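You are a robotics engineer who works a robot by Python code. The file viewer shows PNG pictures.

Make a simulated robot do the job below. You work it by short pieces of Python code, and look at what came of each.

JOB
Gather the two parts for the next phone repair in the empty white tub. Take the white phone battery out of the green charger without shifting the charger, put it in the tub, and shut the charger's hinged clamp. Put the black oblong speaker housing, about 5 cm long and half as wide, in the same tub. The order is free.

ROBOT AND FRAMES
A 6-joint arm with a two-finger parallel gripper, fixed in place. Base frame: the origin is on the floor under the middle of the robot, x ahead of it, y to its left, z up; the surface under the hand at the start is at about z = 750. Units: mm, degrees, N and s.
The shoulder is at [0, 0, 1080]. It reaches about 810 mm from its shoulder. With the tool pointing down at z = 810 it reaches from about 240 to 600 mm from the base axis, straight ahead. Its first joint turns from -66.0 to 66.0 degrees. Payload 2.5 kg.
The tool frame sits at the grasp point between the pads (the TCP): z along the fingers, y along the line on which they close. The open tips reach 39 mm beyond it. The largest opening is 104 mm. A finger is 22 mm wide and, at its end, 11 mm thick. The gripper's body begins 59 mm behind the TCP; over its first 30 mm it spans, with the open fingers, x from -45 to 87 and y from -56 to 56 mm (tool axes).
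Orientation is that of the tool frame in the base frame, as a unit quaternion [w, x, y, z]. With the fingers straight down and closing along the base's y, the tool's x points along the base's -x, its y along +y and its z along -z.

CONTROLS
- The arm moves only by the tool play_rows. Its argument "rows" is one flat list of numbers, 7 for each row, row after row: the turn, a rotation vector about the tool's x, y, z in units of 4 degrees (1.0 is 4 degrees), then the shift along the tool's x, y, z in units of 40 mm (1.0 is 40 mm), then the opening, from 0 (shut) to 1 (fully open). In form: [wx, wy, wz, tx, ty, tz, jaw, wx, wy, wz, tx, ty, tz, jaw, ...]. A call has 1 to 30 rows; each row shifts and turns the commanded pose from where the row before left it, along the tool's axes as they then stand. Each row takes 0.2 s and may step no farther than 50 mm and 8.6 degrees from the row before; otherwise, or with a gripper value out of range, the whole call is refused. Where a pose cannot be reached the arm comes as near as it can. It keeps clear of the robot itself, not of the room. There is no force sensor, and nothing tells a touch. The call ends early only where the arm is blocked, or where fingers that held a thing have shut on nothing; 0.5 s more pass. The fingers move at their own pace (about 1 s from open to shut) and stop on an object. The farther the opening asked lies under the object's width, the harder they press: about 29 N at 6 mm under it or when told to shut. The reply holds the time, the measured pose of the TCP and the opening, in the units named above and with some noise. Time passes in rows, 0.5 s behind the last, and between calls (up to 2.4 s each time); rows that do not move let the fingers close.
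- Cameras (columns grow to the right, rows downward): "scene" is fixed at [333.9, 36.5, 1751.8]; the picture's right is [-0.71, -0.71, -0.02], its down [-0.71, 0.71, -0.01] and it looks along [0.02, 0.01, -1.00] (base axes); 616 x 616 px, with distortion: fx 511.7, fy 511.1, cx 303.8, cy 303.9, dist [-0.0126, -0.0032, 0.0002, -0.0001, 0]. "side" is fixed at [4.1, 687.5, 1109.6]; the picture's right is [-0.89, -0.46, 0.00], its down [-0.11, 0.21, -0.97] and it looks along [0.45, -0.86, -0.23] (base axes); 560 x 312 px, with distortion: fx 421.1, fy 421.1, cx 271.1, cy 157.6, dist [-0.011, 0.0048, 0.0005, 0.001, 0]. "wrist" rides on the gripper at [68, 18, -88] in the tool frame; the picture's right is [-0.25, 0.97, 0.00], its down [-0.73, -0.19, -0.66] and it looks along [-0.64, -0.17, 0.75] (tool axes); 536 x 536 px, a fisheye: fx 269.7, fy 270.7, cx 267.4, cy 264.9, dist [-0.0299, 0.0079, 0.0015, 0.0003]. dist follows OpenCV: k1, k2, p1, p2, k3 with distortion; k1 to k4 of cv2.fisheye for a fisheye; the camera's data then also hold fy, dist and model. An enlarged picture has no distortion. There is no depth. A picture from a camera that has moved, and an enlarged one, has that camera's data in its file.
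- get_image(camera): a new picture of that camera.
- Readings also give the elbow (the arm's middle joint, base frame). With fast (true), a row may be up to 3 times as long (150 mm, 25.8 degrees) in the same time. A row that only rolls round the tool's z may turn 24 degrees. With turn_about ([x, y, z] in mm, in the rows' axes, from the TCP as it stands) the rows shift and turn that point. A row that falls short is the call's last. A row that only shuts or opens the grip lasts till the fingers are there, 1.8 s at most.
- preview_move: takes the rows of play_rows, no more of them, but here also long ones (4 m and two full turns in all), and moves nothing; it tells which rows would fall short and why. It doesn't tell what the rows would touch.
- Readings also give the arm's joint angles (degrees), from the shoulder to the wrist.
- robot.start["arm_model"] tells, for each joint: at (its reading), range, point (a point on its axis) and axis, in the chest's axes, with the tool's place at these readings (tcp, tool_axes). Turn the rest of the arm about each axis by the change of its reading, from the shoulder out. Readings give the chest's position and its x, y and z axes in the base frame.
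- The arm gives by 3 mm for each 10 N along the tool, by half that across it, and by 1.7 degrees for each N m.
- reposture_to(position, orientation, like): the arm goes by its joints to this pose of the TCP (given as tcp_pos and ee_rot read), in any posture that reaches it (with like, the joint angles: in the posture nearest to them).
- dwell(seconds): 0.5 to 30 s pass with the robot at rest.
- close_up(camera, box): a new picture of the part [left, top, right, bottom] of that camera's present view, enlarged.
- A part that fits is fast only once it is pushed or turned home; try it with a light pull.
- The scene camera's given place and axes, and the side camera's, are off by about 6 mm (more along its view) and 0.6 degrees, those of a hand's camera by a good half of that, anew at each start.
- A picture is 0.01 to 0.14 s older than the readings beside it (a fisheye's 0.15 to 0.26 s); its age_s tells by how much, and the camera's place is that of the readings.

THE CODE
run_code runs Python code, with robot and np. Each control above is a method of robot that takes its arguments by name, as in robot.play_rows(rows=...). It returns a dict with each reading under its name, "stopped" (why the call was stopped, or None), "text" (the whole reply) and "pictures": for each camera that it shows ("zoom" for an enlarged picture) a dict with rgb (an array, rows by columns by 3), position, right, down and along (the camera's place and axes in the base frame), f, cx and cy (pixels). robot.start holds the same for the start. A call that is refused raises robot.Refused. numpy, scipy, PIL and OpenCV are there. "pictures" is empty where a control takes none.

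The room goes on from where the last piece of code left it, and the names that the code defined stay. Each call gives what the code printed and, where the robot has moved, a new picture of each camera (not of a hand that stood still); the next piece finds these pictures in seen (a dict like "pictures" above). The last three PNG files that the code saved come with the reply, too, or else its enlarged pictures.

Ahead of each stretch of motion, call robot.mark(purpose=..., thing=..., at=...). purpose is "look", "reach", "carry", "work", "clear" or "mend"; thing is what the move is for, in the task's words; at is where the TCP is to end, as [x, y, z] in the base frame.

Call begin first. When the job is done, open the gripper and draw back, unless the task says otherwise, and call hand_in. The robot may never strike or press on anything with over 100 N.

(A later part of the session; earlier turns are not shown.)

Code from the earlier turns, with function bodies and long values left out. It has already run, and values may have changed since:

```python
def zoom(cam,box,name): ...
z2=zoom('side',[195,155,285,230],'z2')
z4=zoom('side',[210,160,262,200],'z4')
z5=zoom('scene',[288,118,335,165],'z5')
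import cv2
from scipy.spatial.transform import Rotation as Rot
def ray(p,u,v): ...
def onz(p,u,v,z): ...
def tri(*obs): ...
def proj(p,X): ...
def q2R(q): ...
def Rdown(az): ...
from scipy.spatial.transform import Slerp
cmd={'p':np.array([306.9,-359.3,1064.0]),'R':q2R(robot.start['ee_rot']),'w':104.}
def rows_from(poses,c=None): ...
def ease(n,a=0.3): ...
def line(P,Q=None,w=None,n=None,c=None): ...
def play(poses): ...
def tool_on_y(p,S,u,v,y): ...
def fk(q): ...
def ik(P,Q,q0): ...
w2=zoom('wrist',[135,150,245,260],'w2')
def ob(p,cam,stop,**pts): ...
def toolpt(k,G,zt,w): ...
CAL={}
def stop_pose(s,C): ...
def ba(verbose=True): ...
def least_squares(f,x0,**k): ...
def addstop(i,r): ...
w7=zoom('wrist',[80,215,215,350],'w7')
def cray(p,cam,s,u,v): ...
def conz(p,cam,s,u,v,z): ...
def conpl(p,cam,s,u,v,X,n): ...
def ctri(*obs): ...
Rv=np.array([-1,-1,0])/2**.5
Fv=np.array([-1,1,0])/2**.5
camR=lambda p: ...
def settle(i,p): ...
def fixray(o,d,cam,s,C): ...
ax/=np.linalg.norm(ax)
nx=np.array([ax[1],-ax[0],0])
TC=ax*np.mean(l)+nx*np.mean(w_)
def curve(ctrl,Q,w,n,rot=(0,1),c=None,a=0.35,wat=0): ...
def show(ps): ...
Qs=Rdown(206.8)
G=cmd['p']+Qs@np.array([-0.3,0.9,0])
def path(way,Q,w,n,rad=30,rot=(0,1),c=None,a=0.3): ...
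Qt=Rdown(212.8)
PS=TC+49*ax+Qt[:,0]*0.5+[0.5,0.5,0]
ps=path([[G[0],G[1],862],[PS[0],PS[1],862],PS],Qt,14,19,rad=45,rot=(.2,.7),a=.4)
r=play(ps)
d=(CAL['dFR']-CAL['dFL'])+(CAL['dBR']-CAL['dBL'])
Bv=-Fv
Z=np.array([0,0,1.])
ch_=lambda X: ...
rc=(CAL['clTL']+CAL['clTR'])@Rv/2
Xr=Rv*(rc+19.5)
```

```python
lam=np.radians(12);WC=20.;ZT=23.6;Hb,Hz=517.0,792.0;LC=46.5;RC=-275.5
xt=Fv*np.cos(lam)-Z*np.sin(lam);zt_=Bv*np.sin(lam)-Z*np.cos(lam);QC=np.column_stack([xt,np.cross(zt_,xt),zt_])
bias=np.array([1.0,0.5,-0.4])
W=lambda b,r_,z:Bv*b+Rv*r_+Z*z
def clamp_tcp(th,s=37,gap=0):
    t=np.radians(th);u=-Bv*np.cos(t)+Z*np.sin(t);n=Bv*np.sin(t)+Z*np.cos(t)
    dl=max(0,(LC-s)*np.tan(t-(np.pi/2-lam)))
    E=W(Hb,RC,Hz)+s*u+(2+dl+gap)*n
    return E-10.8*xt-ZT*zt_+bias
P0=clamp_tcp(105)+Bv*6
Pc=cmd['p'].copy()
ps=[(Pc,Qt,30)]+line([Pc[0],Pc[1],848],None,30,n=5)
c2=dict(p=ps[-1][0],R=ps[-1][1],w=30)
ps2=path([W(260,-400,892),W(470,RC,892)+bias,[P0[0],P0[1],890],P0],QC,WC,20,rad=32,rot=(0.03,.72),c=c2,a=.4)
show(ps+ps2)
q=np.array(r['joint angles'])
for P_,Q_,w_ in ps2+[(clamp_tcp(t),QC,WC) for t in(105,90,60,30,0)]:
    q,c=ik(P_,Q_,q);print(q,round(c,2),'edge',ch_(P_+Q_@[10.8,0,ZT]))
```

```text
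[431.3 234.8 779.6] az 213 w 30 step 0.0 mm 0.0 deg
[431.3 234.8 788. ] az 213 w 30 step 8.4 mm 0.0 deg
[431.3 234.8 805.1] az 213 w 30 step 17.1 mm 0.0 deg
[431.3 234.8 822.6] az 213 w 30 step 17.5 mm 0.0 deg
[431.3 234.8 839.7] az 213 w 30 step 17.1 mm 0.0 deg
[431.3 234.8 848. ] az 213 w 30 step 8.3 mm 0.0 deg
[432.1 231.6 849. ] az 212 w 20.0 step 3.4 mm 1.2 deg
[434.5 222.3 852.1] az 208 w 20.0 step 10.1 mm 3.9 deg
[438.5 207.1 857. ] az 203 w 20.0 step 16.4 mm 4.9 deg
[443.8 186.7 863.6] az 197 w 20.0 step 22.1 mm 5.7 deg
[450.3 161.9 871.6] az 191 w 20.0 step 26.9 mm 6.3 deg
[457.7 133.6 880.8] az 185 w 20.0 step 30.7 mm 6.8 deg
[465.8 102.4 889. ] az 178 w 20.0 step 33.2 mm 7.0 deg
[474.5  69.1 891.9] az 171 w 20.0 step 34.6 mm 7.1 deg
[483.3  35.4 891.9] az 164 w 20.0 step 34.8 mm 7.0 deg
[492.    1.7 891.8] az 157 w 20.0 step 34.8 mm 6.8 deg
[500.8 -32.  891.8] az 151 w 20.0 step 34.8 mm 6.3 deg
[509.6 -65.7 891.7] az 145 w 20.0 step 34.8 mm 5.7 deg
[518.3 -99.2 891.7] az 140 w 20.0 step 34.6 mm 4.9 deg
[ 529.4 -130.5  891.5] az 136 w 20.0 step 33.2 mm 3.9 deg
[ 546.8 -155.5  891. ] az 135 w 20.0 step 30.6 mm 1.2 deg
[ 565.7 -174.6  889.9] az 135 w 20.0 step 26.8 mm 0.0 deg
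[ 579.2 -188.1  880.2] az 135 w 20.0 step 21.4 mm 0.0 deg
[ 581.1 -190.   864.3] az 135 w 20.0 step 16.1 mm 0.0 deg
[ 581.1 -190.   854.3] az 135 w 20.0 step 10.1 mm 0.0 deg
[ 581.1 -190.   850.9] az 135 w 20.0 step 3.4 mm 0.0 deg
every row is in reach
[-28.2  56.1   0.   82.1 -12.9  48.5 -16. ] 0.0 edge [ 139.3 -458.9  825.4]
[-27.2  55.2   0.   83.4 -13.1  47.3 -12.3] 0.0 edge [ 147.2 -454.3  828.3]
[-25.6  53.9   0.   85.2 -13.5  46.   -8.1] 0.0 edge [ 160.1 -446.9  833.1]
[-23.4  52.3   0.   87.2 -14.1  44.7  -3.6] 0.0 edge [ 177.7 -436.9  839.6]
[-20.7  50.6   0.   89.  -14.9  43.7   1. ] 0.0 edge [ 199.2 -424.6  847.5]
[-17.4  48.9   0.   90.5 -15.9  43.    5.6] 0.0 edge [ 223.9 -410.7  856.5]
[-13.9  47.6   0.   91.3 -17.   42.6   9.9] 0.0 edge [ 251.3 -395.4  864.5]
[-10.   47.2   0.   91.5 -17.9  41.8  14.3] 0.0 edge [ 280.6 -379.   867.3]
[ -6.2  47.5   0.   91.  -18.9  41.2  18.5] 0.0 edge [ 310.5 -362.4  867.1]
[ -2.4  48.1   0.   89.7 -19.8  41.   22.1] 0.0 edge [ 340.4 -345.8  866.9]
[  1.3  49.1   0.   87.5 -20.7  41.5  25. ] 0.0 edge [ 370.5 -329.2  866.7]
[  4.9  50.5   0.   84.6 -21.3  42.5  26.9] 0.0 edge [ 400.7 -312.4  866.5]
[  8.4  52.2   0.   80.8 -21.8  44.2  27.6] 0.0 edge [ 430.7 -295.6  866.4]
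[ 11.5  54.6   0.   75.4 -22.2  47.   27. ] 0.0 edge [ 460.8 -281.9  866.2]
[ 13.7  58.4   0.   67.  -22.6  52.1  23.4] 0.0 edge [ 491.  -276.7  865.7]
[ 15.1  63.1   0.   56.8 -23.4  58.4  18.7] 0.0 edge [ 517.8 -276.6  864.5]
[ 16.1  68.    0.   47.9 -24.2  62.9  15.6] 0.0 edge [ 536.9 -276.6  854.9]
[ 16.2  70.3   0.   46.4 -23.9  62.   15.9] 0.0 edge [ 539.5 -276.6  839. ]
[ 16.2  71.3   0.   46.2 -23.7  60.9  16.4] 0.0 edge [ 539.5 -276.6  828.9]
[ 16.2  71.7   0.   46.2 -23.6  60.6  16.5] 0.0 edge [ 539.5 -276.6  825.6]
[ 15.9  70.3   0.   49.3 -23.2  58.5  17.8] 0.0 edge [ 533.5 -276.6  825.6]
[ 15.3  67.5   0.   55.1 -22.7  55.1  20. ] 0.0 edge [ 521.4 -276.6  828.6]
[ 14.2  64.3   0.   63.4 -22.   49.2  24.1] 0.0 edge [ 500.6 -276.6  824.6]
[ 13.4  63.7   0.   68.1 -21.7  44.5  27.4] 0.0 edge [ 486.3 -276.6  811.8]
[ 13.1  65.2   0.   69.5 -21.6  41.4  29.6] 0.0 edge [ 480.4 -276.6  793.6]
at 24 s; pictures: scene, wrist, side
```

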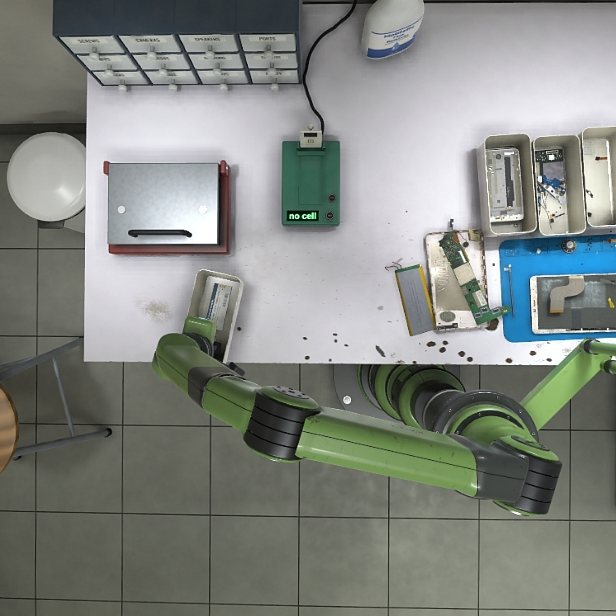

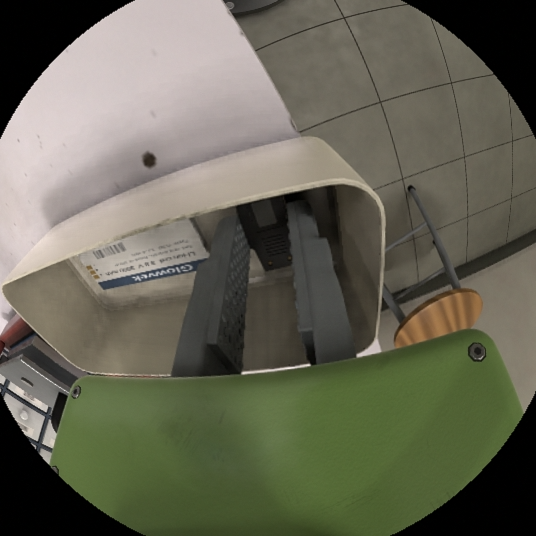

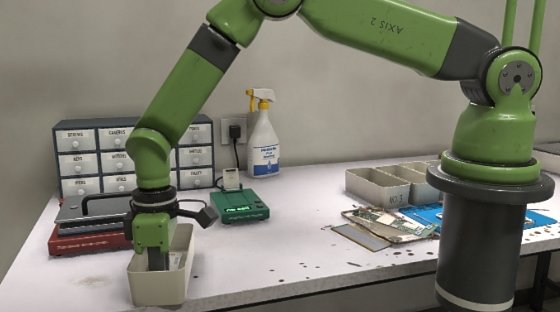

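```python
robot.mark(purpose='clear',thing='black speaker housing',at=[float(Pc[0]),float(Pc[1]),848])
r=play(ps)
assert r['stopped'] is None and r['width']>27
robot.mark(purpose='reach',thing="charger's hinged clamp",at=[float(x) for x in P0])
r=play(ps2)
addstop(5,r)
w21=zoom('wrist',[175,120,355,300],'w21');settle(5,w21)
s11=zoom('side',[200,150,275,205],'s11')
s12=zoom('scene',[150,255,275,380],'s12')
P,Q=stop_pose(5,CAL);print('edge',ch_(P+Q@[10.8,0,ZT]))
```

```text
time_s: 25.7
tcp_pos: [428.3, 233.9, 848.1]
ee_rot: [-0.001, -0.283, 0.959, 0.0]
width: 29.7
joint angles: [-28.5, 56.3, 0.0, 82.1, -12.5, 48.6, -17.2]
elbow: [252.7, 136.4, 1240.1]
joints allow a turn about the tool's z of: [190.0, -150.0]
chest position: [-0.2, 0.6, 1079.3]
chest axes: [[1.0, 0.0, 0.0], [0.0, 1.0, 0.0], [0.0, 0.0, 1.0]]
stopped None cmd [431.3 234.8 848. ] err [-3.  -0.9  0.1] rot err [-0.   0.1 -0.1]
time_s: 30.0
tcp_pos: [581.2, -189.6, 849.8]
ee_rot: [0.097, 0.381, 0.919, -0.042]
width: 19.9
joint angles: [16.1, 71.8, 0.0, 46.2, -23.9, 60.6, 16.8]
elbow: [308.9, -86.6, 1157.2]
joints allow a turn about the tool's z of: [150.0, -190.0]
chest position: [-0.2, 0.6, 1079.3]
chest axes: [[1.0, 0.0, 0.0], [0.0, 1.0, 0.0], [0.0, 0.0, 1.0]]
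stopped None cmd [ 581.1 -190.   850.9] err [ 0.1  0.4 -1.1] rot err [ 0.2 -0.1  0. ]
w21 (536, 536, 3) {'position': array([ 533.1, -117.1,  922.1]), 'right': array([0.9, 0.5, 0. ]), 'down': array([ 0.3, -0.5,  0.8]), 'along': array([ 0.4, -0.7, -0.6]), 'f': 683.6, 'cx': 275.6, 'cy': 436.8, 'age_s': 0.19}
5 [ 581.2 -189.6  849.8] [ 579.9 -190.2  850.2]
s11 (312, 560, 3) {'position': array([   4.1,  687.5, 1109.6]), 'right': array([-0.9, -0.5,  0. ]), 'down': array([-0.1,  0.2, -1. ]), 'along': array([ 0.4, -0.9, -0.2]), 'f': 2385.7, 'cx': 470.6, 'cy': 43.1, 'age_s': 0.027}
s12 (616, 616, 3) {'position': array([ 333.9,   36.5, 1751.8]), 'right': array([-0.7, -0.7, -0. ]), 'down': array([-0.7,  0.7, -0. ]), 'along': array([ 0.,  0., -1.]), 'f': 2515.3, 'cx': 757.3, 'cy': 240.8, 'age_s': 0.018}
edge [ 539.1 -276.2  824.7]
at 30 s; pictures: scene, wrist, side, w21.png, s11.png, s12.png
```

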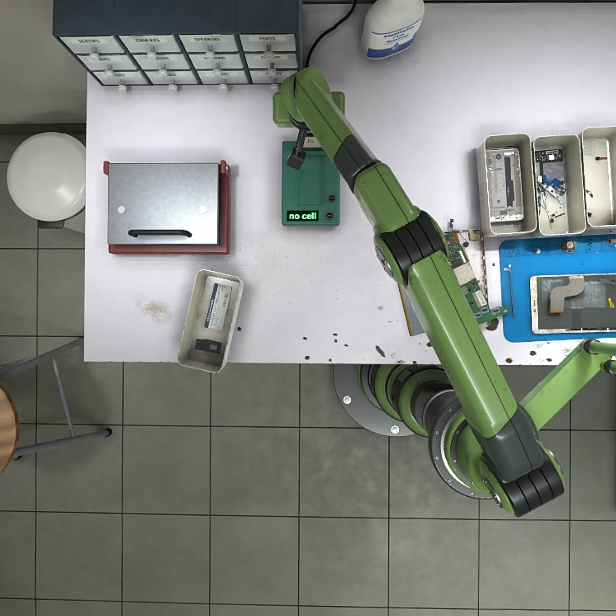

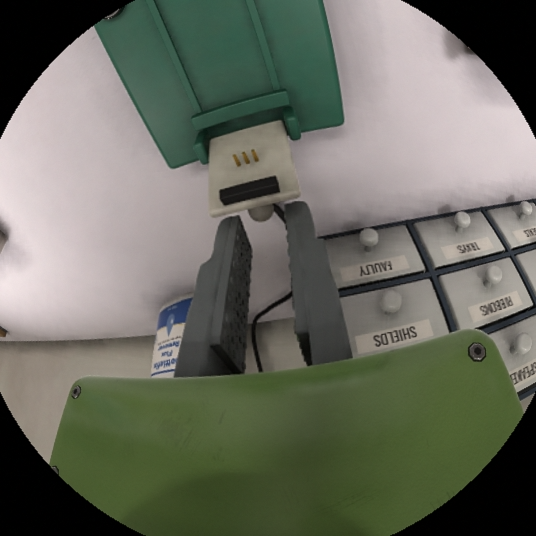

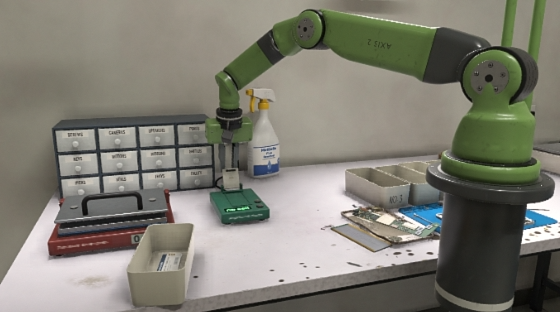

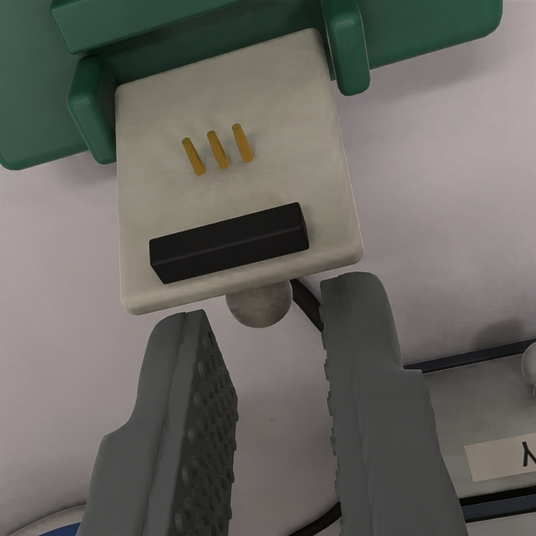

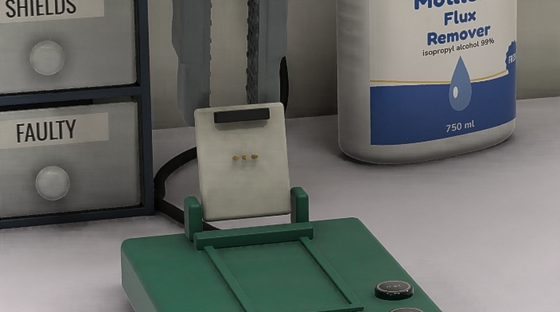

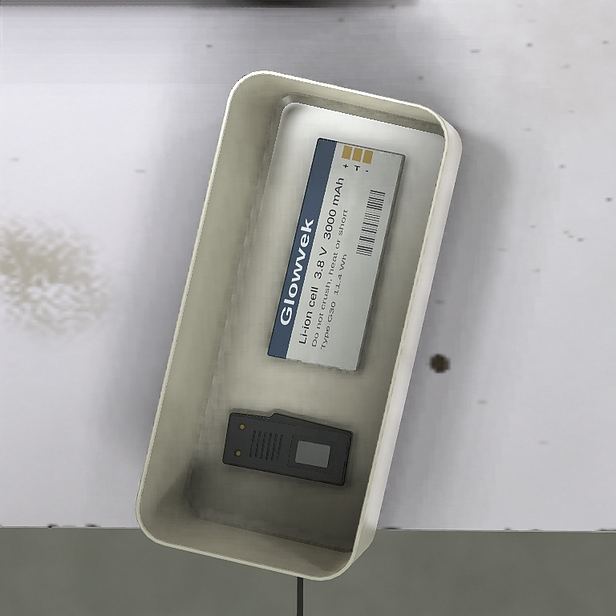

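```python
bias=np.array([0.6,0.1,0.3])
Pend=clamp_tcp(0)
robot.mark(purpose='work',thing="charger's hinged clamp",at=[float(x) for x in Pend])
ps=[(clamp_tcp(105)+Bv*3.5,QC,WC)]+[(clamp_tcp(t),QC,WC) for t in(105,100,96)]
r=play(ps)
addstop(6,r)
w22=zoom('wrist',[175,120,355,300],'w22');settle(6,w22)
s13=zoom('side',[200,150,275,205],'s13')
```

```text
time_s: 31.1
tcp_pos: [572.1, -181.5, 854.5]
ee_rot: [0.097, 0.381, 0.919, -0.043]
width: 19.9
joint angles: [15.4, 68.5, 0.0, 52.9, -23.4, 56.7, 19.5]
elbow: [307.0, -84.2, 1175.4]
joints allow a turn about the tool's z of: [150.0, -190.0]
chest position: [-0.2, 0.6, 1079.3]
chest axes: [[1.0, 0.0, 0.0], [0.0, 1.0, 0.0], [0.0, 0.0, 1.0]]
stopped None cmd [ 571.3 -181.   853.9] err [ 0.8 -0.5  0.6] rot err [ 0.3 -0.2  0. ]
w22 (536, 536, 3) {'position': array([ 524.3, -107.9,  927.9]), 'right': array([0.9, 0.5, 0. ]), 'down': array([ 0.3, -0.5,  0.8]), 'along': array([ 0.4, -0.7, -0.6]), 'f': 683.6, 'cx': 275.6, 'cy': 436.8, 'age_s': 0.185}
6 [ 572.1 -181.5  854.5] [ 571.3 -181.   856.2]
s13 (312, 560, 3) {'position': array([   4.1,  687.5, 1109.6]), 'right': array([-0.9, -0.5,  0. ]), 'down': array([-0.1,  0.2, -1. ]), 'along': array([ 0.4, -0.9, -0.2]), 'f': 2385.7, 'cx': 470.6, 'cy': 43.1, 'age_s': 0.022}
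at 31 s; pictures: scene, wrist, side, w22.png, s13.png
```

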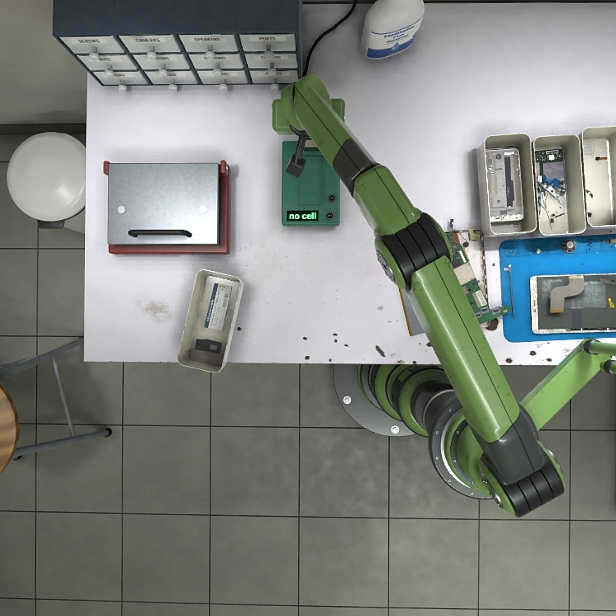

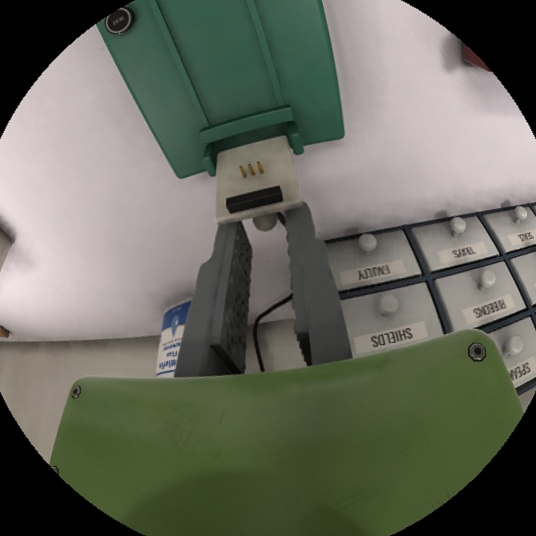

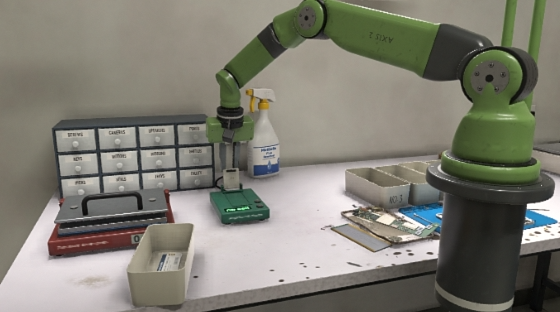

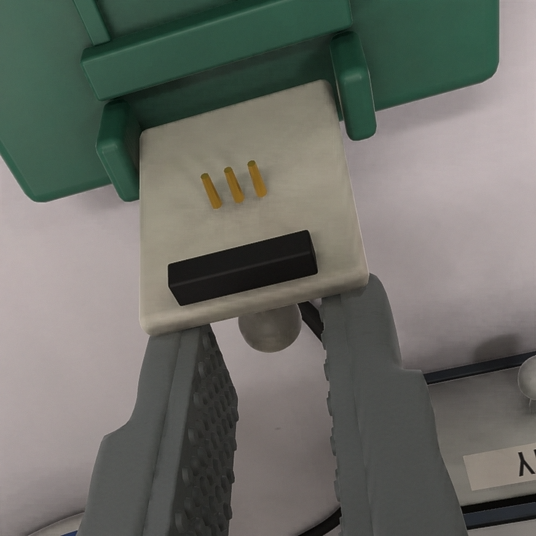

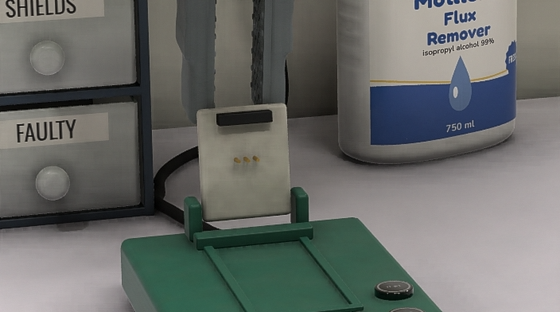

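```python
bias=np.array([0.3,0.1,-0.2])
ps=[(clamp_tcp(96+(12-96)*s),QC,WC) for s in ease(11,.3)]
r=play(ps)
addstop(7,r)
w23=zoom('wrist',[175,130,365,320],'w23');settle(7,w23)
s14=zoom('side',[205,172,262,204],'s14')
s15=zoom('side',[200,150,275,205],'s15')
P,Q=stop_pose(7,CAL);print('edge',ch_(P+Q@[10.8,0,ZT]))
```

```text
time_s: 33.6
tcp_pos: [538.2, -150.2, 828.1]
ee_rot: [0.097, 0.381, 0.919, -0.042]
width: 19.9
joint angles: [13.1, 64.2, 0.0, 69.6, -22.0, 42.6, 29.2]
elbow: [301.5, -72.8, 1198.4]
joints allow a turn about the tool's z of: [140.0, -200.0]
chest position: [-0.2, 0.6, 1079.3]
chest axes: [[1.0, 0.0, 0.0], [0.0, 1.0, 0.0], [0.0, 0.0, 1.0]]
stopped None cmd [ 539.4 -149.4  826.8] err [-1.2 -0.8  1.3] rot err [ 0.2 -0.1  0. ]
w23 (536, 536, 3) {'position': array([492.3, -76.7, 900.4]), 'right': array([0.9, 0.5, 0. ]), 'down': array([ 0.3, -0.5,  0.8]), 'along': array([ 0.4, -0.7, -0.6]), 'f': 655.3, 'cx': 259.6, 'cy': 386.7, 'age_s': 0.208}
7 [ 538.2 -150.2  828.1] [ 539.  -149.8  828.5]
s14 (312, 560, 3) {'position': array([   4.1,  687.5, 1109.6]), 'right': array([-0.9, -0.5,  0. ]), 'down': array([-0.1,  0.2, -1. ]), 'along': array([ 0.4, -0.9, -0.2]), 'f': 4103.9, 'cx': 646.7, 'cy': -140.7, 'age_s': 0.045}
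s15 (312, 560, 3) {'position': array([   4.1,  687.5, 1109.6]), 'right': array([-0.9, -0.5,  0. ]), 'down': array([-0.1,  0.2, -1. ]), 'along': array([ 0.4, -0.9, -0.2]), 'f': 2385.7, 'cx': 470.6, 'cy': 43.1, 'age_s': 0.045}
edge [ 481.2 -274.7  803. ]
at 34 s; pictures: scene, wrist, side, w23.png, s14.png, s15.png
```

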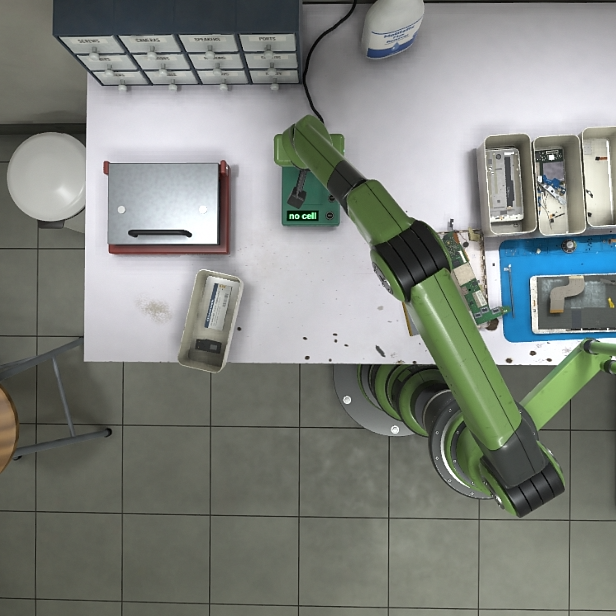

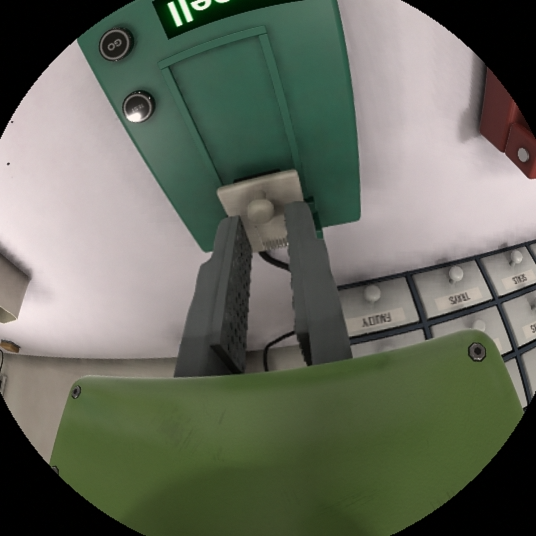

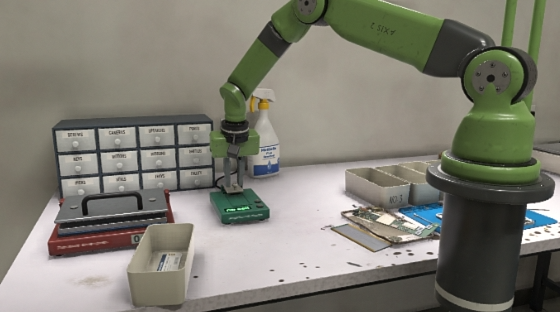

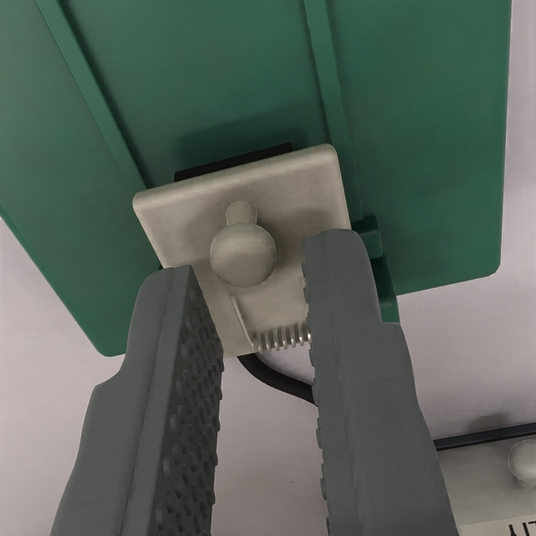

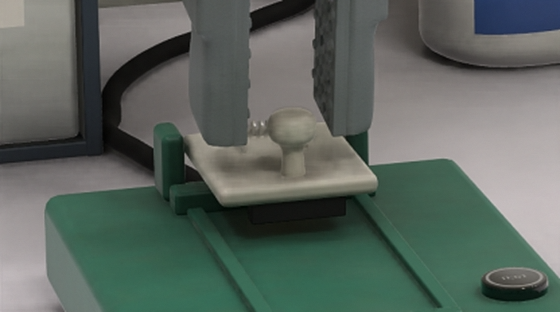

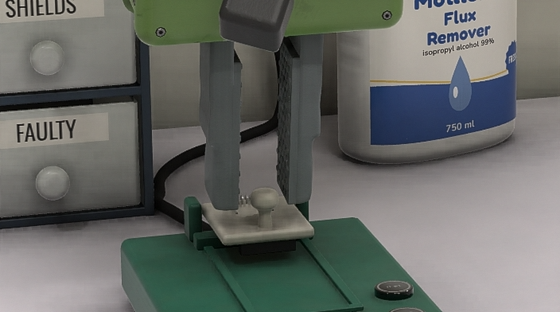

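```python
for nm,a,b in (('top L',(221,195),(335,152)),('top R',(376,182),(135,205)),('pad low L',(252,224),(292,143)),('pad low R',(346,215),(175,173)),('knob',(291,127),(243,255))):
    X,e=ctri((s14,'side',7,*a),(w23,'wrist',7,*b));print(nm,ch_(X),e)
Xl=Rv*(RC-19.7)
for uv in ((185,136),(220,194)):print(ch_(conpl(s14,'side',7,*uv,Xl,Rv)))
print('rear top',ch_(conpl(s14,'side',7,186,135,Bv*520.5,Bv)))
```

```text
top L [ 471.7 -294.9  794. ] [0.4 0.4]
top R [ 472.1 -255.8  793.5] [0.3 0.3]
pad low L [ 473.2 -287.2  785.3] [0.3 0.3]
pad low R [ 472.8 -263.4  785.4] [0.3 0.3]
knob [ 478.3 -275.4  807.8] [0.6 0.6]
[ 516.9 -295.2  795.9]
[ 473.6 -295.2  793.8]
rear top [ 520.5 -294.2  795. ]
at 34 s; pictures: none, as the robot has not moved
```

```python
Pf=np.array([470,-140,960.])
ps=curve([cmd['p']-zt_*70,Pf],QC,104,8,wat=.3)
print(robot.preview_move(rows=rows_from(ps))['text'])
robot.mark(purpose='clear',thing="charger's hinged clamp",at=[float(x) for x in Pf])
r=play(ps)
e1=zoom('side',[195,155,285,230],'e1')
e2=zoom('scene',[150,255,275,380],'e2')
e3=zoom('scene',[255,115,365,235],'e3')
g=lambda p:cv2.cvtColor(p['rgb'],cv2.COLOR_RGB2GRAY).astype(np.float32)
print('charger shift px',cv2.phaseCorrelate(g(z2)[205:295,190:410],g(e1)[205:295,190:410]))
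```

```text
every row is in reach
time_s: 35.6
tcp_pos: [470.3, -140.6, 960.0]
ee_rot: [0.096, 0.38, 0.919, -0.039]
width: 103.6
joint angles: [14.0, 39.1, 0.0, 91.4, -21.5, 46.0, 25.8]
elbow: [221.7, -56.4, 1318.7]
joints allow a turn about the tool's z of: [140.0, -190.0]
chest position: [-0.2, 0.6, 1079.3]
chest axes: [[1.0, 0.0, 0.0], [0.0, 1.0, 0.0], [0.0, 0.0, 1.0]]
stopped None cmd [ 470. -140.  960.] err [ 0.3 -0.6  0. ] rot err [-0.1  0.1 -0.1]
e1 (312, 560, 3) {'position': array([   4.1,  687.5, 1109.6]), 'right': array([-0.9, -0.5,  0. ]), 'down': array([-0.1,  0.2, -1. ]), 'along': array([ 0.4, -0.9, -0.2]), 'f': 1750.4, 'cx': 409.2, 'cy': 10.6, 'age_s': 0.036}
e2 (616, 616, 3) {'position': array([ 333.9,   36.5, 1751.8]), 'right': array([-0.7, -0.7, -0. ]), 'down': array([-0.7,  0.7, -0. ]), 'along': array([ 0.,  0., -1.]), 'f': 2515.3, 'cx': 757.3, 'cy': 240.8, 'age_s': 0.028}
e3 (616, 616, 3) {'position': array([ 333.9,   36.5, 1751.8]), 'right': array([-0.7, -0.7, -0. ]), 'down': array([-0.7,  0.7, -0. ]), 'along': array([ 0.,  0., -1.]), 'f': 2615.4, 'cx': 276.1, 'cy': 968.7, 'age_s': 0.028}
charger shift px ((0.5149254206006617, 0.010057483579011262), 0.975177318620093)
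at 36 s; pictures: scene, wrist, side, e1.png, e2.png, e3.png
```

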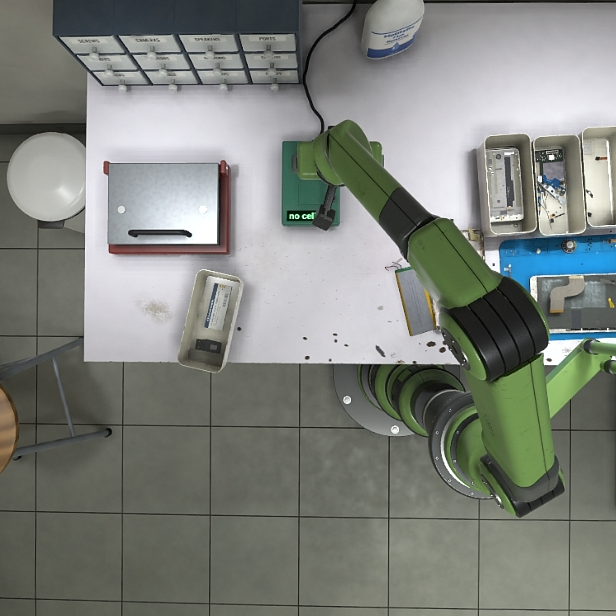

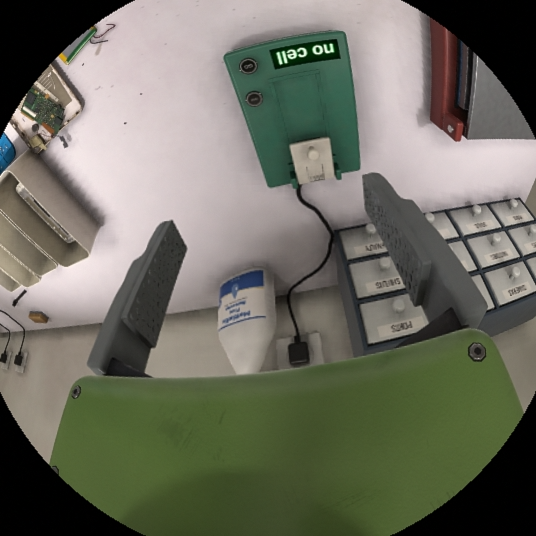

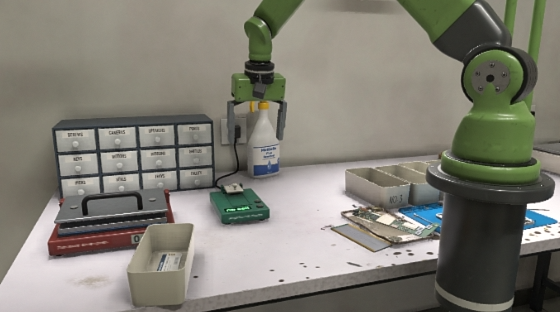

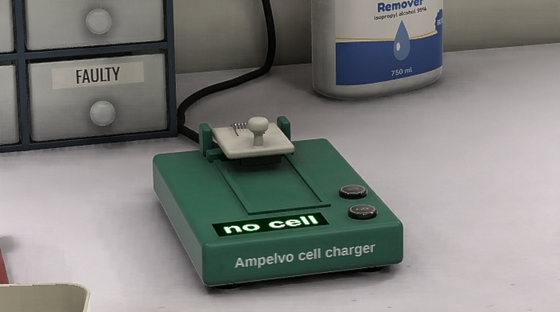

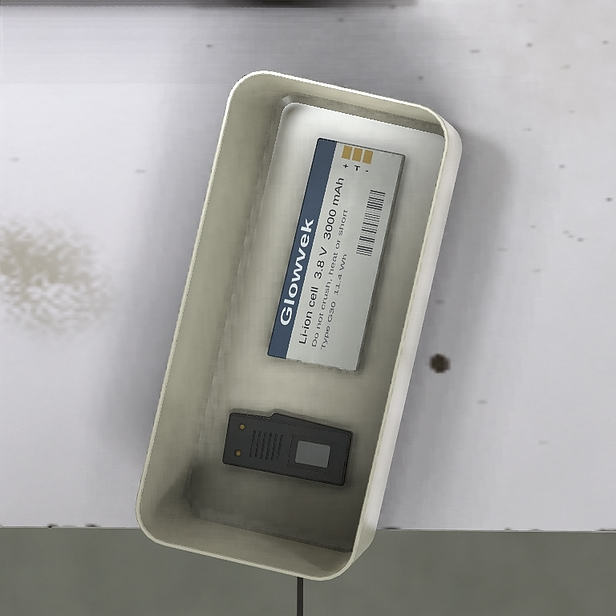

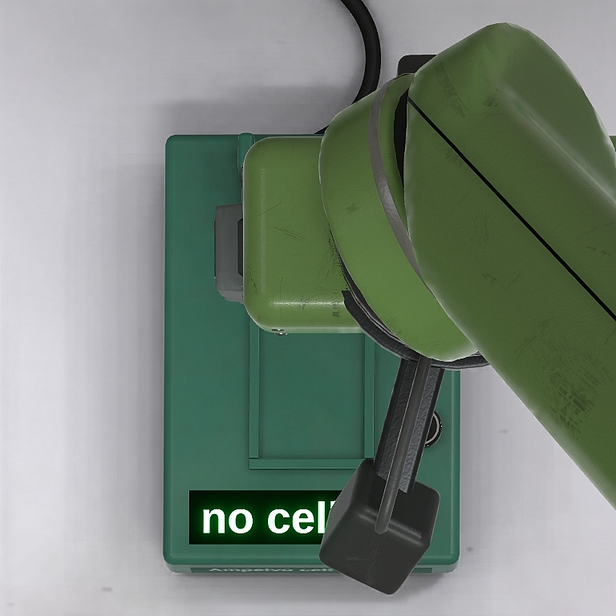

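Request:
hand_in()

```text
Handed in.
```

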